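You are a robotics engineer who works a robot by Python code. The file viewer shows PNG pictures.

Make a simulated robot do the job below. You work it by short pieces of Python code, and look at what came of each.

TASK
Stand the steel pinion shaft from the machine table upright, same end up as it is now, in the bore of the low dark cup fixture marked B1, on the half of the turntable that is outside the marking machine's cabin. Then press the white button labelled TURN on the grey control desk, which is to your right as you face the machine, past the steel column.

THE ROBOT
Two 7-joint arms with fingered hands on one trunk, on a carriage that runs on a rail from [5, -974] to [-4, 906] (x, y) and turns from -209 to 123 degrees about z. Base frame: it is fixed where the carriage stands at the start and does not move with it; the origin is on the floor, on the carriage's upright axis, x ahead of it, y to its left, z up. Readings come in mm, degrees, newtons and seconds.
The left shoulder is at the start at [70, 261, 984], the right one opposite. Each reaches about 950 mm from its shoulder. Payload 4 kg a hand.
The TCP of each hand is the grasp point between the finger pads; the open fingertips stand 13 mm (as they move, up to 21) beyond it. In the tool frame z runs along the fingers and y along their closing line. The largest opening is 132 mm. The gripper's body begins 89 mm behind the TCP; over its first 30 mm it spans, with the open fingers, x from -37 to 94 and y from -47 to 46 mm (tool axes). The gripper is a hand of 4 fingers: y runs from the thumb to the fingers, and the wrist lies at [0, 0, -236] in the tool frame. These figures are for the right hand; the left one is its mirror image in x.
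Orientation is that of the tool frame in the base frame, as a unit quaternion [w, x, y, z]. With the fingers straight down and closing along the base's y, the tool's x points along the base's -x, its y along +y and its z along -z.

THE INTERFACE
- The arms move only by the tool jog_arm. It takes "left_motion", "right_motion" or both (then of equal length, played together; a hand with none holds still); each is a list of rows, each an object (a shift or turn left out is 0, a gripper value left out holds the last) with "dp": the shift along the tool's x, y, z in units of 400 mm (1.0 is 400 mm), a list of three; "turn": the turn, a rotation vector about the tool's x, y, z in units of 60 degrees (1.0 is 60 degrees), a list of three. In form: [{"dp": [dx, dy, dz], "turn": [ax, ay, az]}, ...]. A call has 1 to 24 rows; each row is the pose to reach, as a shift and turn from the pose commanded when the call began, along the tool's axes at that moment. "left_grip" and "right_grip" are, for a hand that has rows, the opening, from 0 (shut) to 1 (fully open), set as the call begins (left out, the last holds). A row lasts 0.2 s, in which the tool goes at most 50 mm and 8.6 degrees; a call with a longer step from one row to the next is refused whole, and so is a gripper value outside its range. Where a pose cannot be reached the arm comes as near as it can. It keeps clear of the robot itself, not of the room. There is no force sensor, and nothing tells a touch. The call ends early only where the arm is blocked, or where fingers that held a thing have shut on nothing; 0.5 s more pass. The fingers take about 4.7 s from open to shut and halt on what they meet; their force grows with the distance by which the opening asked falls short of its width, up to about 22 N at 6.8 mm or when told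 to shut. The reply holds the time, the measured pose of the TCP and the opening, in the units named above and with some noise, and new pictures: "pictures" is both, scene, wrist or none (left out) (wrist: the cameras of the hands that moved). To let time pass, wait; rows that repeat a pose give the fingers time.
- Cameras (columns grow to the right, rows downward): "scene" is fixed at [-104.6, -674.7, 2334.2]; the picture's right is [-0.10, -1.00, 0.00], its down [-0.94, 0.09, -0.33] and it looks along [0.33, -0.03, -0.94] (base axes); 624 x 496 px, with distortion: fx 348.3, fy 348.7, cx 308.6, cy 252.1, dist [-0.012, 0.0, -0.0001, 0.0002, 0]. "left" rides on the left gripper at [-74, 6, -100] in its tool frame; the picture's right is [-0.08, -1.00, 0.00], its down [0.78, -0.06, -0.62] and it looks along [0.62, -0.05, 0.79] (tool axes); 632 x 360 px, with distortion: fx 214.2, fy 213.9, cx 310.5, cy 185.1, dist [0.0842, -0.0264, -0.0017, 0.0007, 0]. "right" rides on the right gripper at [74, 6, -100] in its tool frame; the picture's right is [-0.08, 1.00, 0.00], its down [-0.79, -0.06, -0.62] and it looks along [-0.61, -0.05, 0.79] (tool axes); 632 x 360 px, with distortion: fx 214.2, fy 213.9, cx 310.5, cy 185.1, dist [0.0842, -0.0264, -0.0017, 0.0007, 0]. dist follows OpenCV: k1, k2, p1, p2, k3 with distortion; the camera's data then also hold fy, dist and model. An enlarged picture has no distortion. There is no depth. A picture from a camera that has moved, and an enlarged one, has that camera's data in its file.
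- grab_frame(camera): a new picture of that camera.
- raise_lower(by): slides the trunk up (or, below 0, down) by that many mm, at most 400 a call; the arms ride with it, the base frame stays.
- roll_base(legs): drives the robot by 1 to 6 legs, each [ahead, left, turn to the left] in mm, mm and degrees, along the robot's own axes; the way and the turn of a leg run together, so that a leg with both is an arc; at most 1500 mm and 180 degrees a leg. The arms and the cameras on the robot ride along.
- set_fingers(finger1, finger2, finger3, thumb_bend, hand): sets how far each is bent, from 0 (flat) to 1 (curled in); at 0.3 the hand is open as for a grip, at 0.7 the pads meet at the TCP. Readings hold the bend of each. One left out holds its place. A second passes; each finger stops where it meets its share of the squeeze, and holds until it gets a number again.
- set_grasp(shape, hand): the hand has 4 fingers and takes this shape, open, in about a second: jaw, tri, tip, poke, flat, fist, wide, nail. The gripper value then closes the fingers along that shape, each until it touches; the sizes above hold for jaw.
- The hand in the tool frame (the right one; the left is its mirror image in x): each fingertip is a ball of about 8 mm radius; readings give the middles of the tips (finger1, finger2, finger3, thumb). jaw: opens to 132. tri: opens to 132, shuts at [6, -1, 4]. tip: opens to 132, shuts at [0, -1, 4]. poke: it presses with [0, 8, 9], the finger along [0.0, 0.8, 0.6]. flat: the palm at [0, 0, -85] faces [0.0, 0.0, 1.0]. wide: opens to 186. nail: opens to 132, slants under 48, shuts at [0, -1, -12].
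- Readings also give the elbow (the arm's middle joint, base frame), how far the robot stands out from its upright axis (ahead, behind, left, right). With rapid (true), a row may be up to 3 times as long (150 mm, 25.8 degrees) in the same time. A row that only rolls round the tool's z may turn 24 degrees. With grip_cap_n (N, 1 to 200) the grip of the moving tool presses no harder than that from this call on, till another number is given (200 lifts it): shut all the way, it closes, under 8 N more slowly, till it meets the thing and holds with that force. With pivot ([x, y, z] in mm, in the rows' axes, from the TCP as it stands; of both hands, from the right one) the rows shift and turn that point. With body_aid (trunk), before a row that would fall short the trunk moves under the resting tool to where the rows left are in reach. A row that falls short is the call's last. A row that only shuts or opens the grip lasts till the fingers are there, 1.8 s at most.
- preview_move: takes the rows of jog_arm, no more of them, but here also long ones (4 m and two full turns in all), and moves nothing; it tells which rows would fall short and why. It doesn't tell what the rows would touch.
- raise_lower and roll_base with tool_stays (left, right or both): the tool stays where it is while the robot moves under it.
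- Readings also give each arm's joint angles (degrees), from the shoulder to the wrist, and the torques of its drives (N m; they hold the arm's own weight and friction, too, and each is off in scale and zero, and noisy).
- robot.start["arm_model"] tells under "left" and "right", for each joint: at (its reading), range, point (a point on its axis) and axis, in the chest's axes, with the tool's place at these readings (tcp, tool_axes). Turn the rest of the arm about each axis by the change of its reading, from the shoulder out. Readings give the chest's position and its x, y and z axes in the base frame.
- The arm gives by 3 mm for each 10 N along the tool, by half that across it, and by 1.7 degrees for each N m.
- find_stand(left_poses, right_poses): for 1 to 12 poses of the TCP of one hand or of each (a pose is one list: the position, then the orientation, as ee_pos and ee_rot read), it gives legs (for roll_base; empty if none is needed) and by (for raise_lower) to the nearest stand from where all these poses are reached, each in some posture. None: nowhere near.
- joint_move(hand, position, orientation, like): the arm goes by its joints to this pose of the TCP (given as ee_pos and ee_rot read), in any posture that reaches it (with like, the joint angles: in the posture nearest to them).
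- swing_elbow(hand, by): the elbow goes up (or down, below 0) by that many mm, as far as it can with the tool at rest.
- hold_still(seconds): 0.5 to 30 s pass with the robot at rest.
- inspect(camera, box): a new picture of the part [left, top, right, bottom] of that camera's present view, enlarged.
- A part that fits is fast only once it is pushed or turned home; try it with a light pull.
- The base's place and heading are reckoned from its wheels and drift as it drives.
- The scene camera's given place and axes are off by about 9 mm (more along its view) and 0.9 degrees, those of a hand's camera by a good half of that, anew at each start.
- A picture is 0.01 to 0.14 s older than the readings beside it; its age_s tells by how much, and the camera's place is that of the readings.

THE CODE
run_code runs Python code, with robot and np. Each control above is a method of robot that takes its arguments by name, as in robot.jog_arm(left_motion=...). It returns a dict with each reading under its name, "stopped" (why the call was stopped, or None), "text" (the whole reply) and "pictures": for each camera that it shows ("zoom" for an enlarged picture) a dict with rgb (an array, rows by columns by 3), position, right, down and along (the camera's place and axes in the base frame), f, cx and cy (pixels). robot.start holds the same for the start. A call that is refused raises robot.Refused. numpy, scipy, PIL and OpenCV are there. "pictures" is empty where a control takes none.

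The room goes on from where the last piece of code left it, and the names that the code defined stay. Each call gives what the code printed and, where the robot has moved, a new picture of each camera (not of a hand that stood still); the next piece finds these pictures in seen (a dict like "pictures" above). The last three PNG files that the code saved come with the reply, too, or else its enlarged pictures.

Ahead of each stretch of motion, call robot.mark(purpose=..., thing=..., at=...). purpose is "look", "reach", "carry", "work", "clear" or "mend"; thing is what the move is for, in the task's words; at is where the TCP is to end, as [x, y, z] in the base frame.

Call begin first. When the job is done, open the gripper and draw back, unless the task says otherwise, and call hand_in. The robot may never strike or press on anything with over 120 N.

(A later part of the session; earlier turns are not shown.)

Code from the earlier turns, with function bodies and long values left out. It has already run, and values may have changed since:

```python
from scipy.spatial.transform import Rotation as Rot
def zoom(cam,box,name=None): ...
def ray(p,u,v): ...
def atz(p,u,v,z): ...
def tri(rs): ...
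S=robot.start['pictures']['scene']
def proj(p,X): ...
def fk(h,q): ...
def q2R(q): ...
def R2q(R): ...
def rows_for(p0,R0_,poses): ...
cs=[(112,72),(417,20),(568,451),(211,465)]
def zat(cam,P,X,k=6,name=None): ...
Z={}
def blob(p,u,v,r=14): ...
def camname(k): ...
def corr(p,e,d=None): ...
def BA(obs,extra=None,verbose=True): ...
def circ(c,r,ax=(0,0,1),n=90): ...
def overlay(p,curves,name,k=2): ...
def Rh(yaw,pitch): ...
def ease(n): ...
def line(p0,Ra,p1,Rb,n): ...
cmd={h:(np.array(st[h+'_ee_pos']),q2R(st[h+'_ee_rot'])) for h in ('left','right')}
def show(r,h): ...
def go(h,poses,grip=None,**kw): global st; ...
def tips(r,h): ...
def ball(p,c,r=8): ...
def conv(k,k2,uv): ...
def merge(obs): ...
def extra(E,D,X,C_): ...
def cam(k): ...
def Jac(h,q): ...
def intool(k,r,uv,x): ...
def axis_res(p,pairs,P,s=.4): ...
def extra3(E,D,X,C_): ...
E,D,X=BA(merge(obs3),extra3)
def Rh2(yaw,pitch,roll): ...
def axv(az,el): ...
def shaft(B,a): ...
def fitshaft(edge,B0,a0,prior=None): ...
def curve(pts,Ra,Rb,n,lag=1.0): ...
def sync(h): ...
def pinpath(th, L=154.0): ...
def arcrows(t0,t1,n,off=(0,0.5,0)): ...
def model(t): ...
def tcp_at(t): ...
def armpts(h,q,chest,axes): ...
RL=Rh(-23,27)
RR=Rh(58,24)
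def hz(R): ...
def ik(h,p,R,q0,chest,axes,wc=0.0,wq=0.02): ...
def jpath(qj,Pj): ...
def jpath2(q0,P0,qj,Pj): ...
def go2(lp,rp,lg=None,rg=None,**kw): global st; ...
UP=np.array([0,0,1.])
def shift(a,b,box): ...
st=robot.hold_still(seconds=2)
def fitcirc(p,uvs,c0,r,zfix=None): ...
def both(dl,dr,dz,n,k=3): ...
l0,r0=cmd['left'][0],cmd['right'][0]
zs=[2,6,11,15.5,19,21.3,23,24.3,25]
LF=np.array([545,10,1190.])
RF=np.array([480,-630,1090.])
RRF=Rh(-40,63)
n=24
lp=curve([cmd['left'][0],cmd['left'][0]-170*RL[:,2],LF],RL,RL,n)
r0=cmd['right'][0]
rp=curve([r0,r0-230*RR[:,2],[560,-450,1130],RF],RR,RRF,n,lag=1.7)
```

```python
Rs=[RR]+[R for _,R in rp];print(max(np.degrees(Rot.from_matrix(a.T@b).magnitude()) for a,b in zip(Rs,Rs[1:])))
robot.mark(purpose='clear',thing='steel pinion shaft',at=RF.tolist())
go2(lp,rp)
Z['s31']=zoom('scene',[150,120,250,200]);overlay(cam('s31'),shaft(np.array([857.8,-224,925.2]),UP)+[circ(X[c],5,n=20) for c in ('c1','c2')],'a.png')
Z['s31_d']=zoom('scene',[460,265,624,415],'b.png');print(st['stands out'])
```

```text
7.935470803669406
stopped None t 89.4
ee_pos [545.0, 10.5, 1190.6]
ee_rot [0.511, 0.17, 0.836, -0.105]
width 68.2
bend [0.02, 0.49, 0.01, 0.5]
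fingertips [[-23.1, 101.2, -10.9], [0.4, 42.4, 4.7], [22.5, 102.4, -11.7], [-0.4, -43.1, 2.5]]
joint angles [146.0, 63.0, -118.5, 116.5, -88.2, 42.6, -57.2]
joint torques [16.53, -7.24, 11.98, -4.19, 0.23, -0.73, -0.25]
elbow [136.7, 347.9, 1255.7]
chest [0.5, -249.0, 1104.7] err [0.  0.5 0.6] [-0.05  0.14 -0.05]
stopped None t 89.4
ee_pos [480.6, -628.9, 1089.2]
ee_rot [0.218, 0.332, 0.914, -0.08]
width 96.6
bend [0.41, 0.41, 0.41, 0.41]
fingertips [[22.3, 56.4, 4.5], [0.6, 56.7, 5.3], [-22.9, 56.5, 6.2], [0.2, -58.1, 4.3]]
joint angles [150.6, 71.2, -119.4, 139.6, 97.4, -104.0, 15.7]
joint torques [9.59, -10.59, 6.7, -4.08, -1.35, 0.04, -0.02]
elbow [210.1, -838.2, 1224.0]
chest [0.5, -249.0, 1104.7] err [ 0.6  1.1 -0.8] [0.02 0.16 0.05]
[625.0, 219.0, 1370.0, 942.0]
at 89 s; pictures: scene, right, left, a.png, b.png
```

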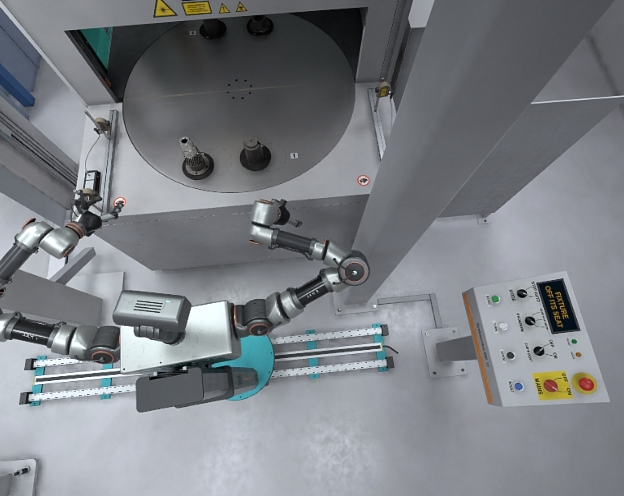

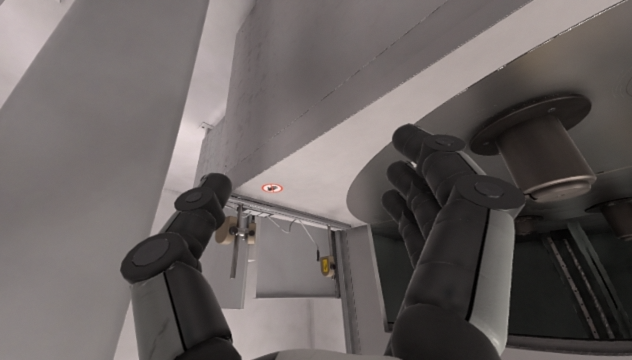

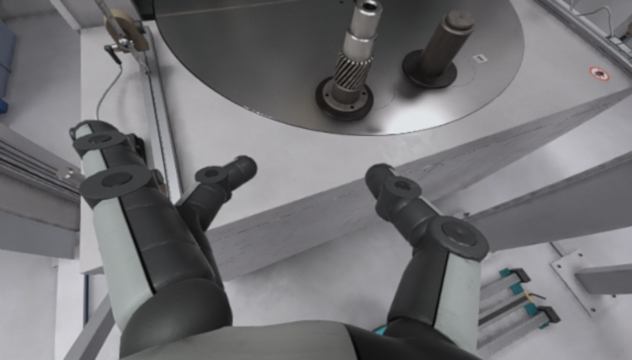

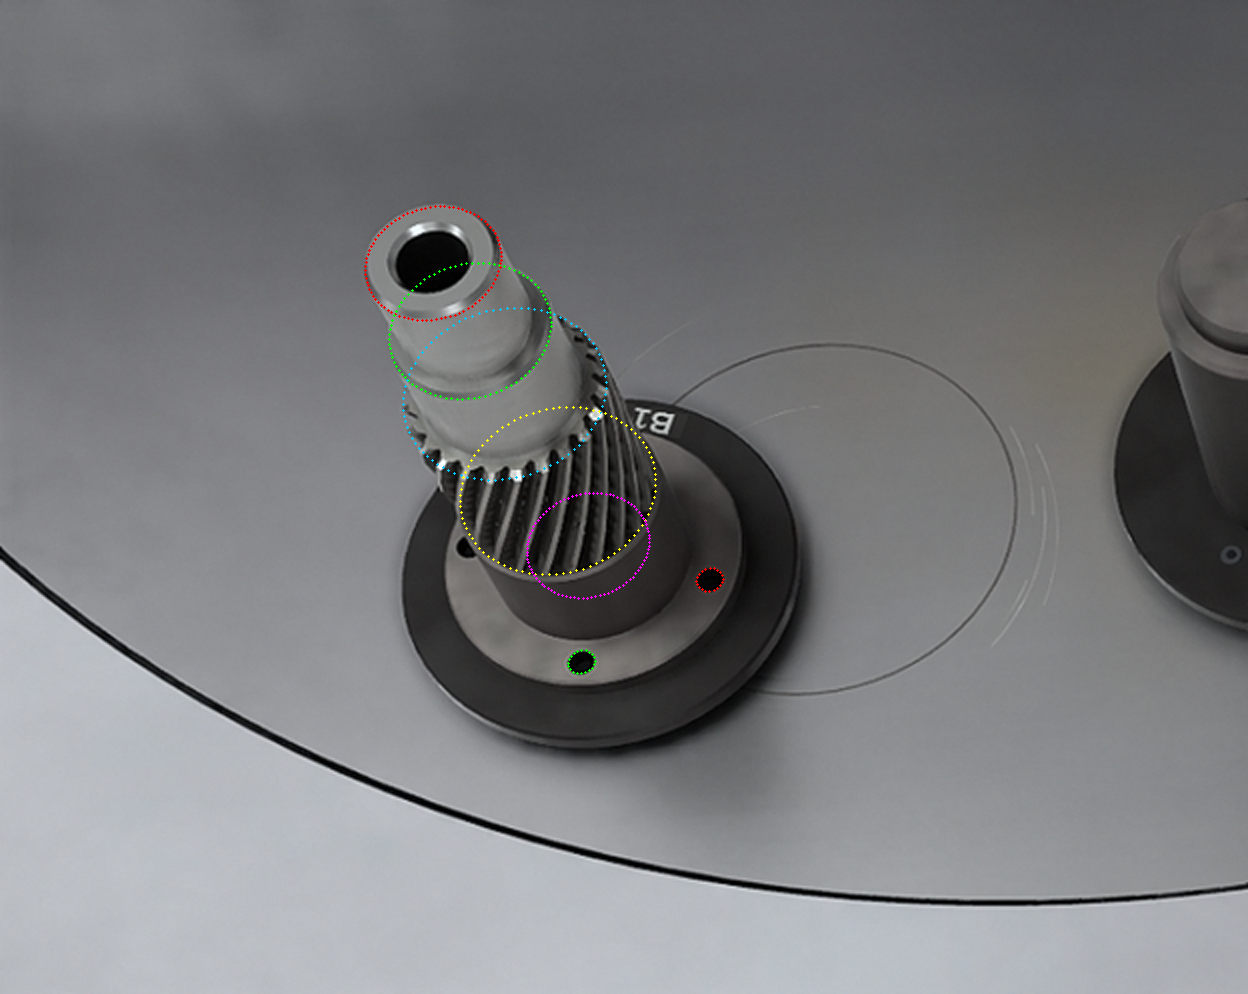

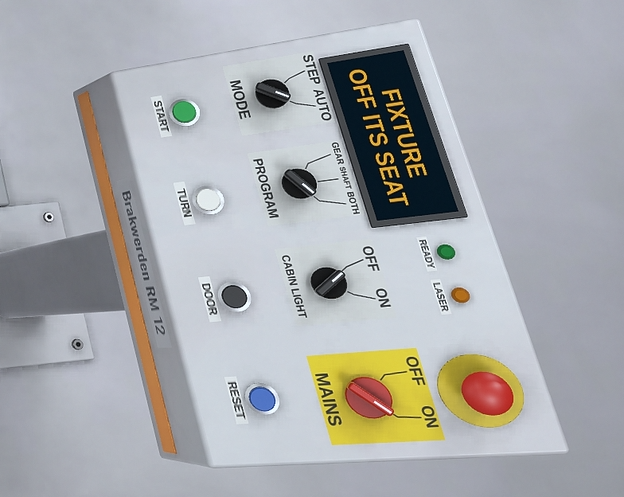

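```python
Sc=corr(S,E['scene']);ctr=(X['h0']+X['h4']+X['h1']+X['h5'])/4
rim=[np.linalg.norm((atz(Sc,u,v,899)-ctr)[:2]) for u,v in ((123,105),(355,85),(235,192))]
print('rim',rim,'B1 outer',np.linalg.norm((X['C']-ctr)[:2])+76,'A1 outer',np.linalg.norm((X['A']-ctr)[:2])+76)
print('cabin opening top',[atz(Sc,215,20,z).round(0) for z in (1200,1300,1400)],'cabin front',atz(Sc,88,106,899))
for z in (880,930,980): print('TURN',atz(cam('s31_d'),209,200,z))
if np.linalg.norm((X['C']-ctr)[:2])+76<min(rim):
    robot.mark(purpose='reach',thing='white button labelled TURN',at=[5,-1450,930])
    st=robot.set_grasp(shape='poke',hand='right')
    st=robot.roll_base(legs=[[0,0,-45],[179.5,-214.9,0]]);print(st['text']);sync('left');sync('right')
```

```text
rim [np.float64(598.5304741741664), np.float64(600.5445779415804), np.float64(600.1357733670794)] B1 outer 570.2743712325114 A1 outer 508.07005098463515
cabin opening top [array([1413., -378., 1200.]), array([1279., -404., 1300.]), array([1144., -430., 1400.])] cabin front [1275.38  350.49  899.  ]
TURN [    3.58 -1470.2    880.  ]
TURN [   -0.06 -1442.57   930.  ]
TURN [   -3.69 -1414.93   980.  ]
time: 95.6
left_ee_pos: [571.0, -727.9, 1191.2]
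left_ee_rot: [0.432, 0.478, 0.706, -0.295]
left_width: 68.2
left_shape: tip
left_bend: [0.02, 0.49, 0.01, 0.5]
left_fingertips: [[-23.1, 101.2, -10.9], [0.4, 42.4, 4.7], [22.5, 102.4, -11.7], [-0.4, -43.1, 2.5]]
left_joint angles: [146.0, 63.0, -118.5, 116.5, -88.2, 42.6, -57.3]
left_joint torques: [16.44, -6.46, 11.82, -4.29, 0.31, -0.64, -0.25]
left_elbow: [521.3, -206.8, 1253.2]
right_ee_pos: [69.7, -1135.5, 1089.5]
right_ee_rot: [0.17, 0.658, 0.716, -0.158]
right_width: 0.0
right_shape: poke
right_bend: [0.81, 0.8, 0.81, 0.34]
right_fingertips: [[23.9, 10.0, -32.9], [0.3, 11.5, -33.4], [-22.7, 11.2, -33.4], [-0.2, 0.1, 4.1]]
right_joint angles: [150.5, 71.1, -119.4, 139.6, 97.3, -103.9, 15.7]
right_joint torques: [9.96, -9.81, 6.89, -3.77, -1.32, -0.03, 0.02]
right_elbow: [-268.6, -1089.5, 1224.5]
trunk travel left (down, up): [-581.0, 359.0]
robot x, y, heading: [3.6, -526.4, -40.1]
stands out: [625.0, 1156.0, 1332.0, 677.0]
chest position: [1.9, -526.4, 1103.7]
chest axes: [[0.7654, -0.6436, 0.0003], [0.6436, 0.7654, -0.0003], [0.0, 0.0004, 1.0]]
at 96 s; pictures: scene, right, left
```

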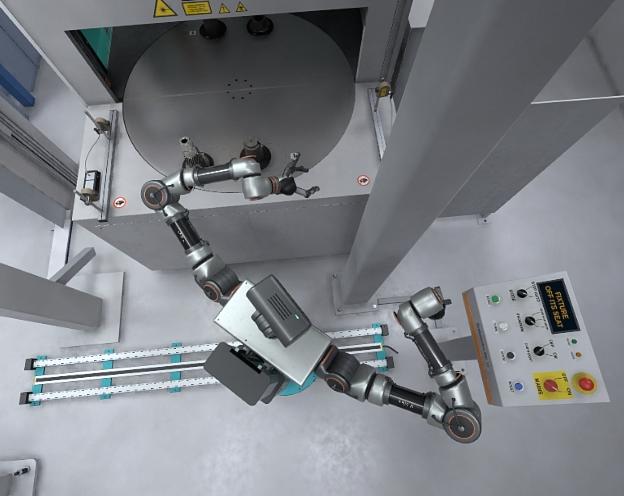

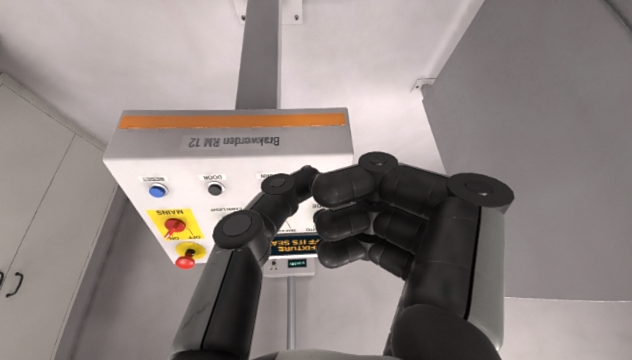

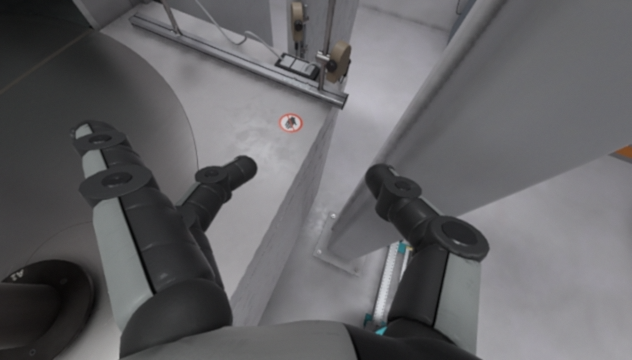

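```python
Z['r32']=zoom('right',[125,135,305,237],'a.png')
Z['s32']=zoom('scene',[465,288,570,398],'b.png')
Z['s32b']=zoom('scene',[470,295,550,359],'c.png')
```

```text
at 96 s; pictures: a.png, b.png, c.png
```

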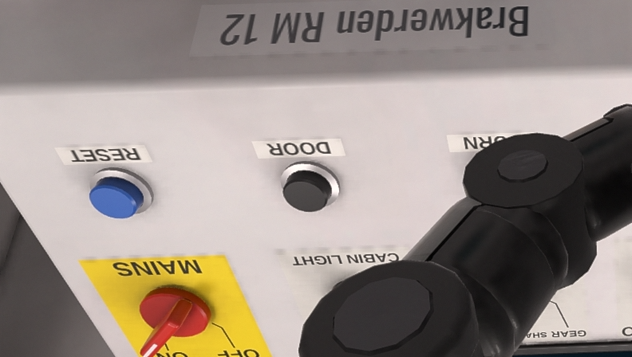

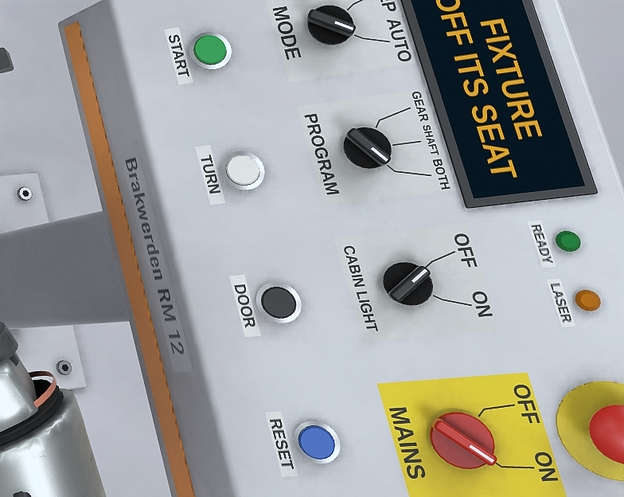

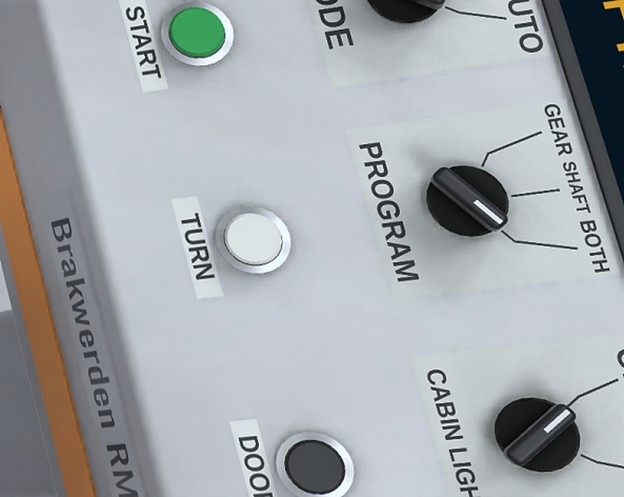

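```python
s_,r_=cam('s32'),cam('r32')
Dd=tri([ray(s_,278.5,301.5),ray(r_,305,194)]);Rr=tri([ray(s_,316.5,441.5),ray(r_,113.5,201)]);print(Dd,Rr)
y1=tri([ray(s_,378,383.5),ray(r_,229,252)]);print(y1)
row=(Dd[0]-Rr[0]);row/=np.linalg.norm(row)
BT=tri([ray(s_,243.5,169.5),(Dd[0],row)]);print('TURN',BT,2*Dd[0]-Rr[0])
print('bezel',tri([ray(s_,279,302.5),ray(r_,310.5,183)]))
ds=[ray(cam('s31_d'),*c)[1] for c in cs];s=np.linalg.solve(np.c_[ds[1],-ds[2],ds[3]],ds[0])
Q=np.array([ds[0],ds[1]*s[0],ds[2]*s[1],ds[3]*s[2]]);N=np.cross(Q[1]-Q[0],Q[3]-Q[0]);N/=np.linalg.norm(N);print(N,np.degrees(np.arcsin(-N[2])))
print('cap dia',32/s_['f']*((Dd[0]-s_['position'])@s_['along']))
```

```text
(array([ -112.99, -1422.57,   962.7 ]), [np.float64(2.431035439699851), np.float64(2.4310354396997496)]) (array([ -222.23, -1422.45,   963.71]), [np.float64(2.13323913253567), np.float64(2.133239132535635)])
(array([ -181.78, -1478.99,   975.79]), [np.float64(1.1568903141365978), np.float64(1.1568903141363203)])
TURN (array([   -1.63, -1423.49,   962.1 ]), [np.float64(0.9198318226996066), np.float64(0.9198318226993888)]) [   -3.75 -1422.69   961.68]
bezel (array([ -113.66, -1428.37,   952.87]), [np.float64(2.156453275238745), np.float64(2.1564532752386523)])
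[-0.01 -0.45 -0.89] 63.11730768774007
cap dia 26.779027288353415
at 96 s; pictures: none, as the robot has not moved
```

```python
BTN=np.array([-2.7,-1423,962.]);Nn=np.array([0,-0.452,-0.892])
RB=Rh(-90,63.1)@Rot.from_euler('x',8,degrees=True).as_matrix()
def press(d,b=None): return (BTN if b is None else b)+(d-8.5)*Nn-4.1*RB[:,2]
poses=curve([cmd['right'][0],press(-130),press(-40)],cmd['right'][1],RB,14)
pv=robot.preview_move(right_motion=rows_for(*cmd['right'],poses+[(press(10),RB)]))['text'];print(pv)
if pv.startswith('every row'):
    robot.mark(purpose='reach',thing='white button labelled TURN',at=press(-40).tolist())
    go('right',poses)
    Z['r33']=zoom('right',[210,155,410,269]);overlay(cam('r33'),[circ(BTN,13.4,Nn),ball(cam('r33'),tips(st,'right')[3])],'a.png')
    Z['s33']=zoom('scene',[465,288,570,398],'b.png')
```

```text
every row is in reach
right fingertips at the last pose, as now bent (base frame): [[14.0, -1387.0, 981.0], [14.0, -1407.0, 991.0], [14.0, -1428.0, 1002.0], [-2.0, -1423.0, 960.0]]
stopped None t 98.9
ee_pos [-1.3, -1399.7, 1008.1]
ee_rot [0.117, 0.697, 0.674, -0.212]
width 0.0
bend [0.81, 0.8, 0.81, 0.34]
fingertips [[23.9, 10.0, -32.9], [0.3, 11.5, -33.4], [-22.7, 11.2, -33.4], [-0.2, 0.1, 4.1]]
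joint angles [129.0, 74.5, -124.0, 99.9, 72.3, -91.7, -16.4]
joint torques [14.91, -9.99, 9.41, -1.0, -1.36, 0.11, 0.01]
elbow [-256.1, -1111.6, 1168.1]
chest [1.6, -527.8, 1102.9] err [ 0.83 -0.46 -0.78] [-0.09 -0.07  0.02]
at 99 s; pictures: scene, right, a.png, b.png
```

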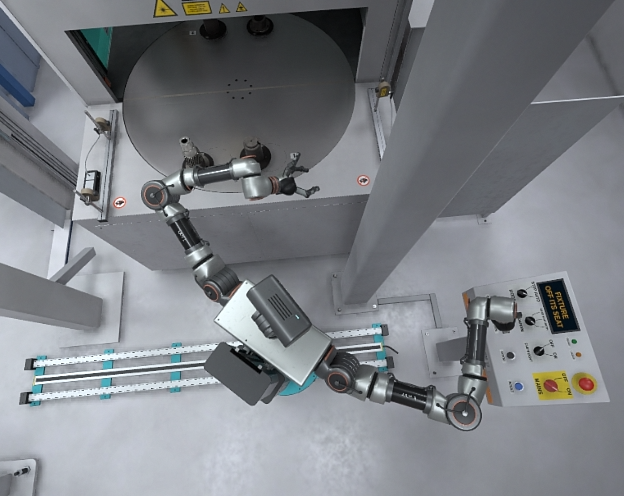

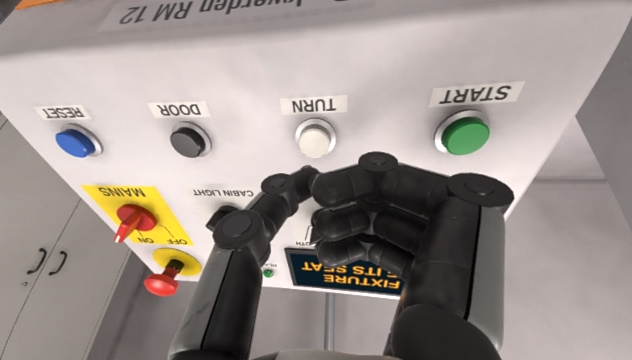

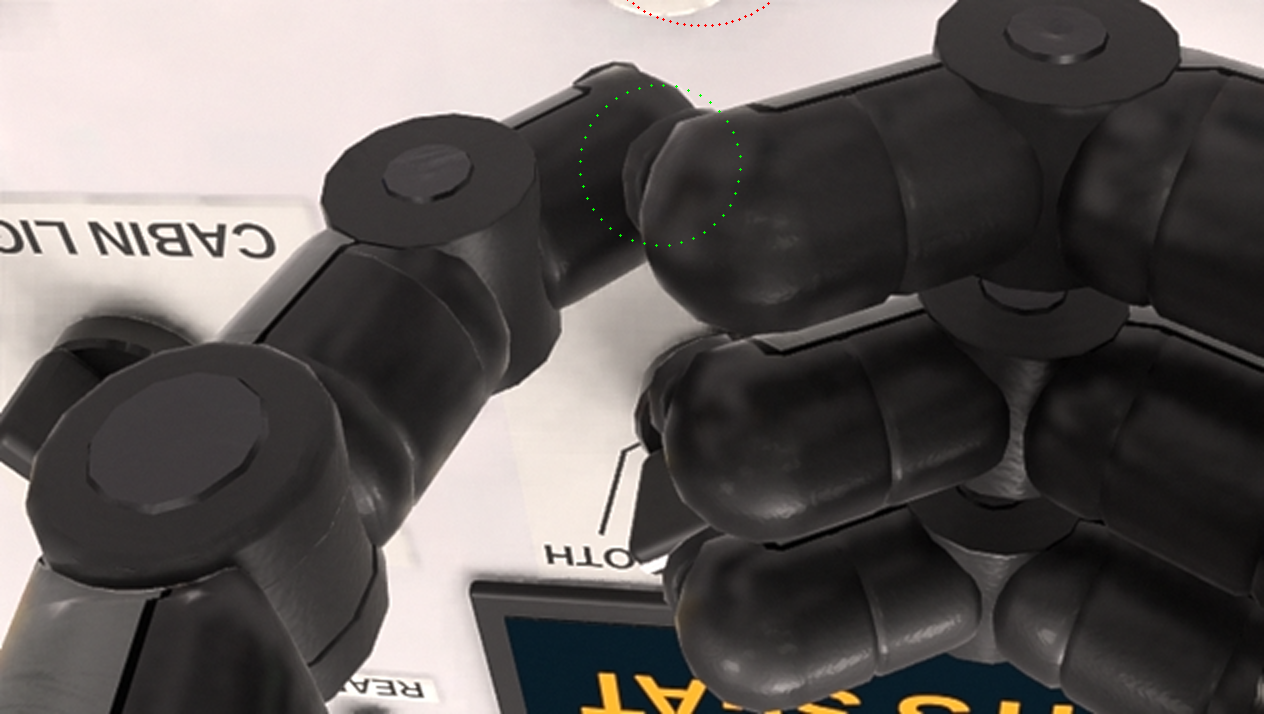

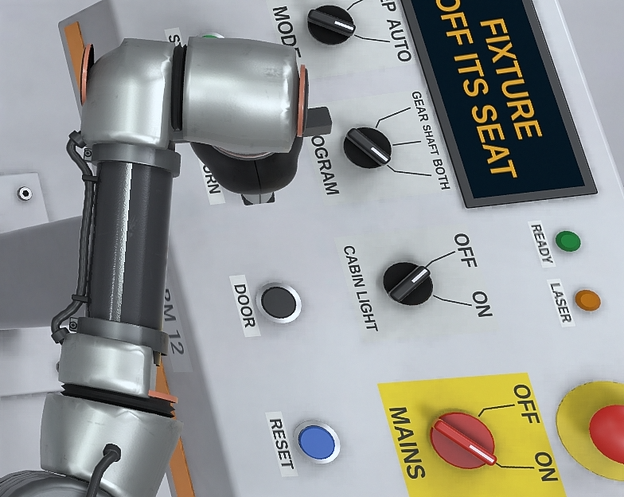

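```python
Z['r33b']=zoom('right',[45,50,365,232],'a.png')
Z['r33c']=zoom('right',[262,105,367,165],'b.png')
```

```text
at 99 s; pictures: a.png, b.png
```

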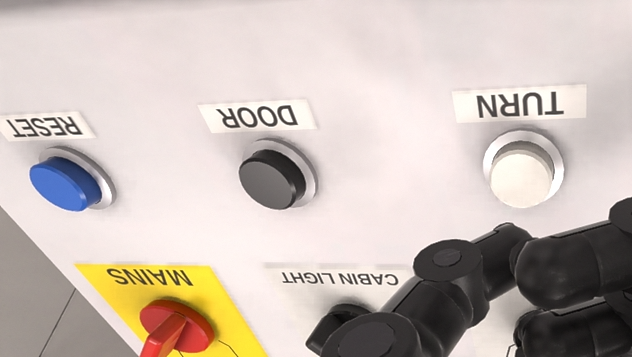

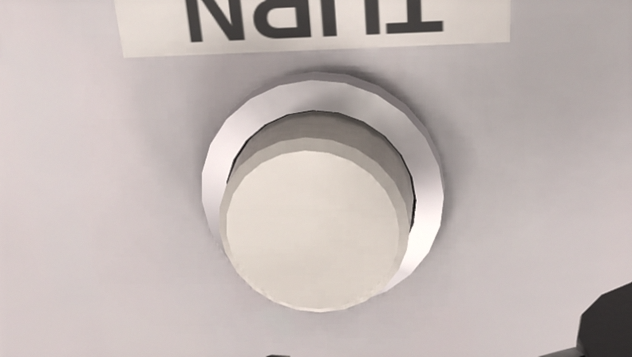

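```python
r2=cam('r33b')
Dd2=tri([ray(r2,266,185),ray(r_,305,194)]);Rr2=tri([ray(r2,59,188),ray(r_,113.5,201)]);print(Dd2,Rr2)
o,d=ray(cam('r33c'),313,231);P_=2*Dd2[0]-Rr2[0]
B2=o+d*((Dd2[0]-o)@Nn)/(d@Nn);print(P_,B2,(B2-BTN)@Nn)
print(tri([(o,d),ray(s_,243.5,169.5)]))
o,d=ray(cam('r33c'),321,195);q=tri([(o,d),(B2,Nn)]);print('cap height',(q[0]-B2)@Nn)
```

```text
(array([ -112.89, -1415.68,   965.79]), [np.float64(1.199874386352625), np.float64(1.199874386352526)]) (array([ -221.76, -1418.27,   964.85]), [np.float64(0.4693874415644595), np.float64(0.469387441564732)])
[   -4.01 -1413.09   966.73] [   -6.51 -1416.37   966.14] -6.691250694988247
(array([   -4.55, -1422.39,   963.37]), [np.float64(3.083979749976799), np.float64(3.083979749976824)])
cap height 10.019289713918337
at 99 s; pictures: none, as the robot has not moved
```

```python
BTN=np.array([-6.7,-1418,965.])
robot.mark(purpose='work',thing='white button labelled TURN',at=press(10).tolist())
t0=np.array(st['right_joint torques'])
go('right',[(press(d),RB) for d in (-33,-20,-8,-1,4,8,10)])
Z['r34']=zoom('right',[230,125,405,225],'a.png')
print(np.array(st['right_joint torques'])-t0,(np.array(st['right_ee_pos'])-cmd['right'][0])@Nn)
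Z['s34']=zoom('scene',[460,265,624,415],'b.png')
```

```text
stopped None t 100.8
ee_pos [-5.0, -1413.9, 973.5]
ee_rot [0.119, 0.699, 0.673, -0.212]
width 0.0
bend [0.81, 0.8, 0.81, 0.34]
fingertips [[23.9, 10.0, -32.9], [0.3, 11.5, -33.4], [-22.7, 11.2, -33.4], [0.5, -0.3, 3.1]]
joint angles [120.6, 75.3, -120.2, 97.7, 69.2, -87.4, -16.7]
joint torques [10.73, -7.36, 6.39, -0.81, -0.35, 1.2, 0.01]
elbow [-255.2, -1113.2, 1153.3]
chest [1.6, -525.1, 1105.3] err [1.13 2.94 6.22] [-0.25 -0.28 -0.17]
[-4.18  2.63 -3.02  0.19  1.01  1.09  0.  ] -6.875118346588138
at 102 s; pictures: scene, right, a.png, b.png
```

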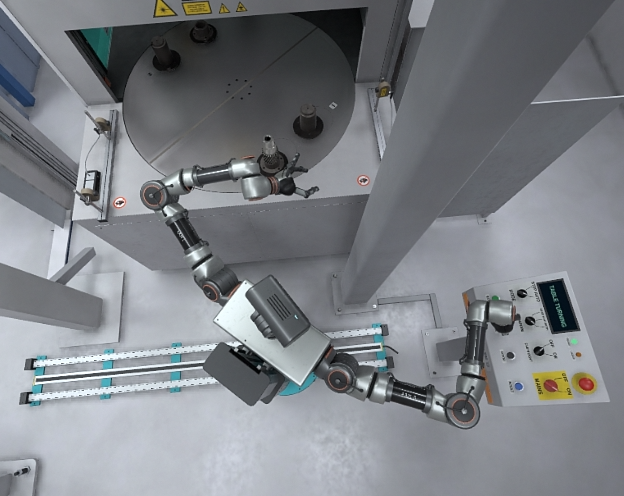

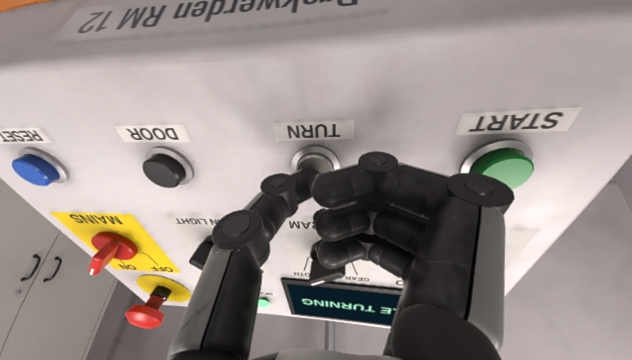

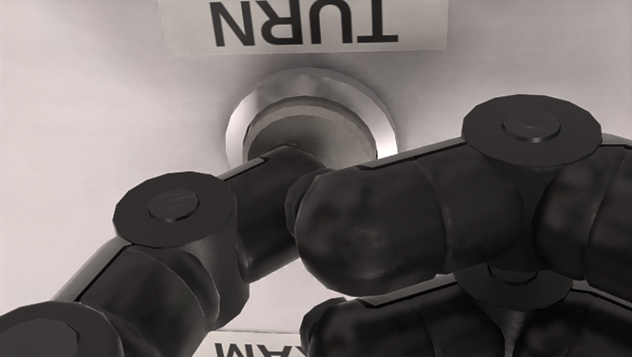

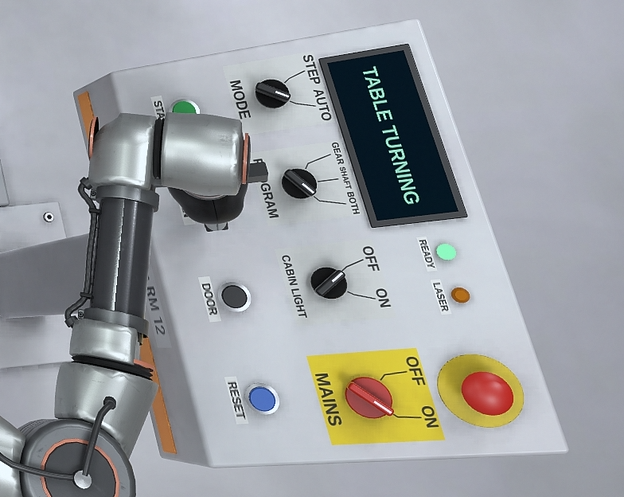

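```python
robot.mark(purpose='clear',thing='white button labelled TURN',at=press(-150).tolist())
go('right',line(*cmd['right'],press(-150),RB,7))
st=robot.set_grasp(shape='jaw',hand='right')
st=robot.hold_still(seconds=4);print(st['text'])
Z['s35']=zoom('scene',[180,0,300,70],'a.png');Z['s35d']=zoom('scene',[460,265,624,415],'b.png')
Bf=2*ctr*[1,1,0]-np.array([857.8,-224,-925.2]);overlay(cam('s35'),shaft(Bf,UP),'c.png')
```

```text
stopped None t 103.8
ee_pos [-5.2, -1345.0, 1109.1]
ee_rot [0.118, 0.698, 0.674, -0.21]
width 0.0
bend [0.81, 0.8, 0.81, 0.34]
fingertips [[23.9, 10.0, -32.9], [0.3, 11.5, -33.4], [-22.7, 11.2, -33.4], [-0.1, -0.8, 4.1]]
joint angles [133.6, 74.3, -111.8, 105.2, 77.2, -108.3, -15.9]
joint torques [13.78, -11.2, 9.02, -1.13, -1.19, 0.07, 0.05]
elbow [-259.3, -1108.3, 1183.5]
chest [1.3, -526.5, 1103.3] err [ 0.93 -0.48 -0.9 ] [-0.   -0.33 -0.01]
time: 108.8
left_ee_pos: [569.8, -729.3, 1190.4]
left_ee_rot: [0.431, 0.478, 0.706, -0.294]
left_width: 68.2
left_shape: tip
left_bend: [0.02, 0.49, 0.01, 0.5]
left_fingertips: [[-23.1, 101.2, -10.9], [0.4, 42.4, 4.7], [22.5, 102.4, -11.7], [-0.4, -43.1, 2.5]]
left_joint angles: [146.0, 63.0, -118.6, 116.7, -88.4, 42.6, -57.1]
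left_joint torques: [16.62, -6.68, 12.25, -4.89, 0.31, -0.69, -0.17]
left_elbow: [521.8, -206.6, 1256.1]
right_ee_pos: [-5.1, -1344.7, 1109.1]
right_ee_rot: [0.118, 0.698, 0.674, -0.211]
right_width: 131.7
right_shape: jaw
right_bend: [0.3, 0.3, 0.29, 0.29]
right_fingertips: [[22.9, 73.8, 4.8], [-0.7, 74.8, 4.6], [-23.4, 75.1, 4.7], [-0.1, -75.9, 4.3]]
right_joint angles: [133.6, 74.3, -111.8, 105.2, 77.2, -108.3, -15.9]
right_joint torques: [13.34, -10.85, 8.63, -1.44, -1.29, 0.11, 0.0]
right_elbow: [-259.3, -1108.3, 1183.5]
trunk travel left (down, up): [-581.0, 359.0]
robot x, y, heading: [3.6, -526.5, -40.1]
stands out: [624.0, 1156.0, 1332.0, 693.0]
chest position: [1.3, -526.5, 1103.4]
chest axes: [[0.7654, -0.6436, 0.0], [0.6436, 0.7654, 0.0], [0.0, 0.0, 1.0]]
at 109 s; pictures: scene, right, a.png, b.png, c.png
```

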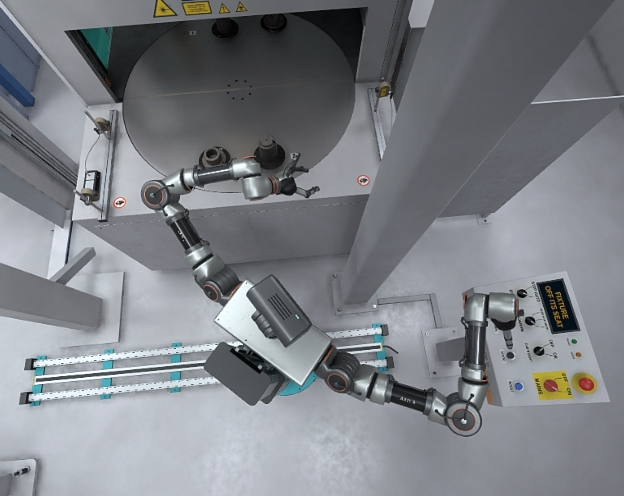

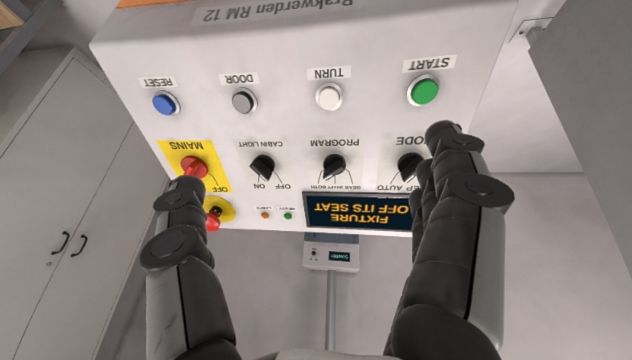

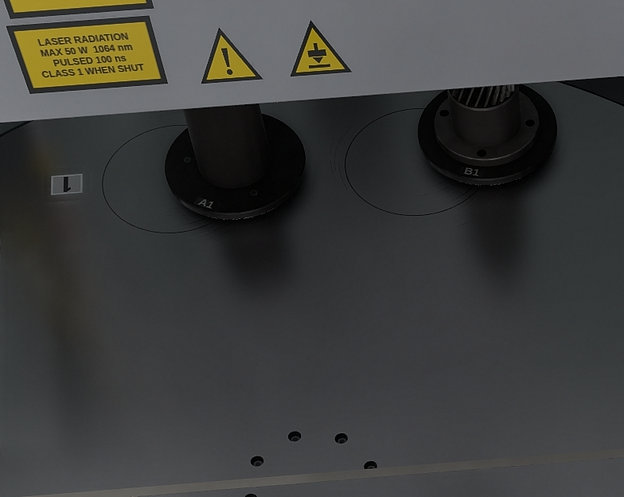

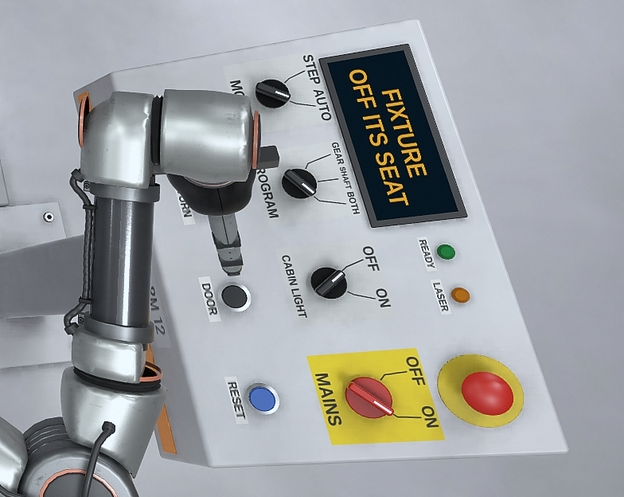

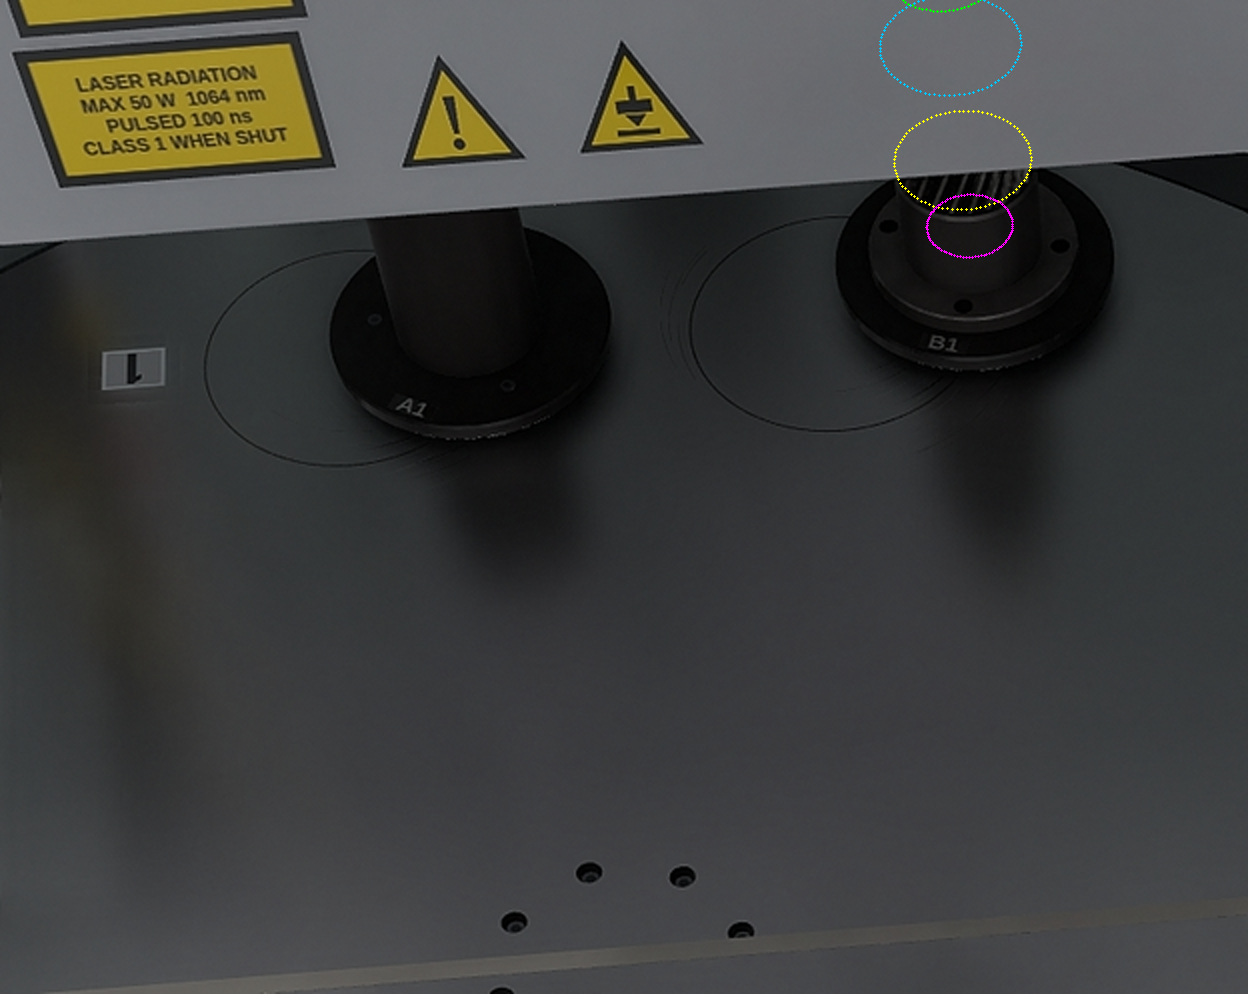

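Request:
hand_in()

```text
Handed in.
```

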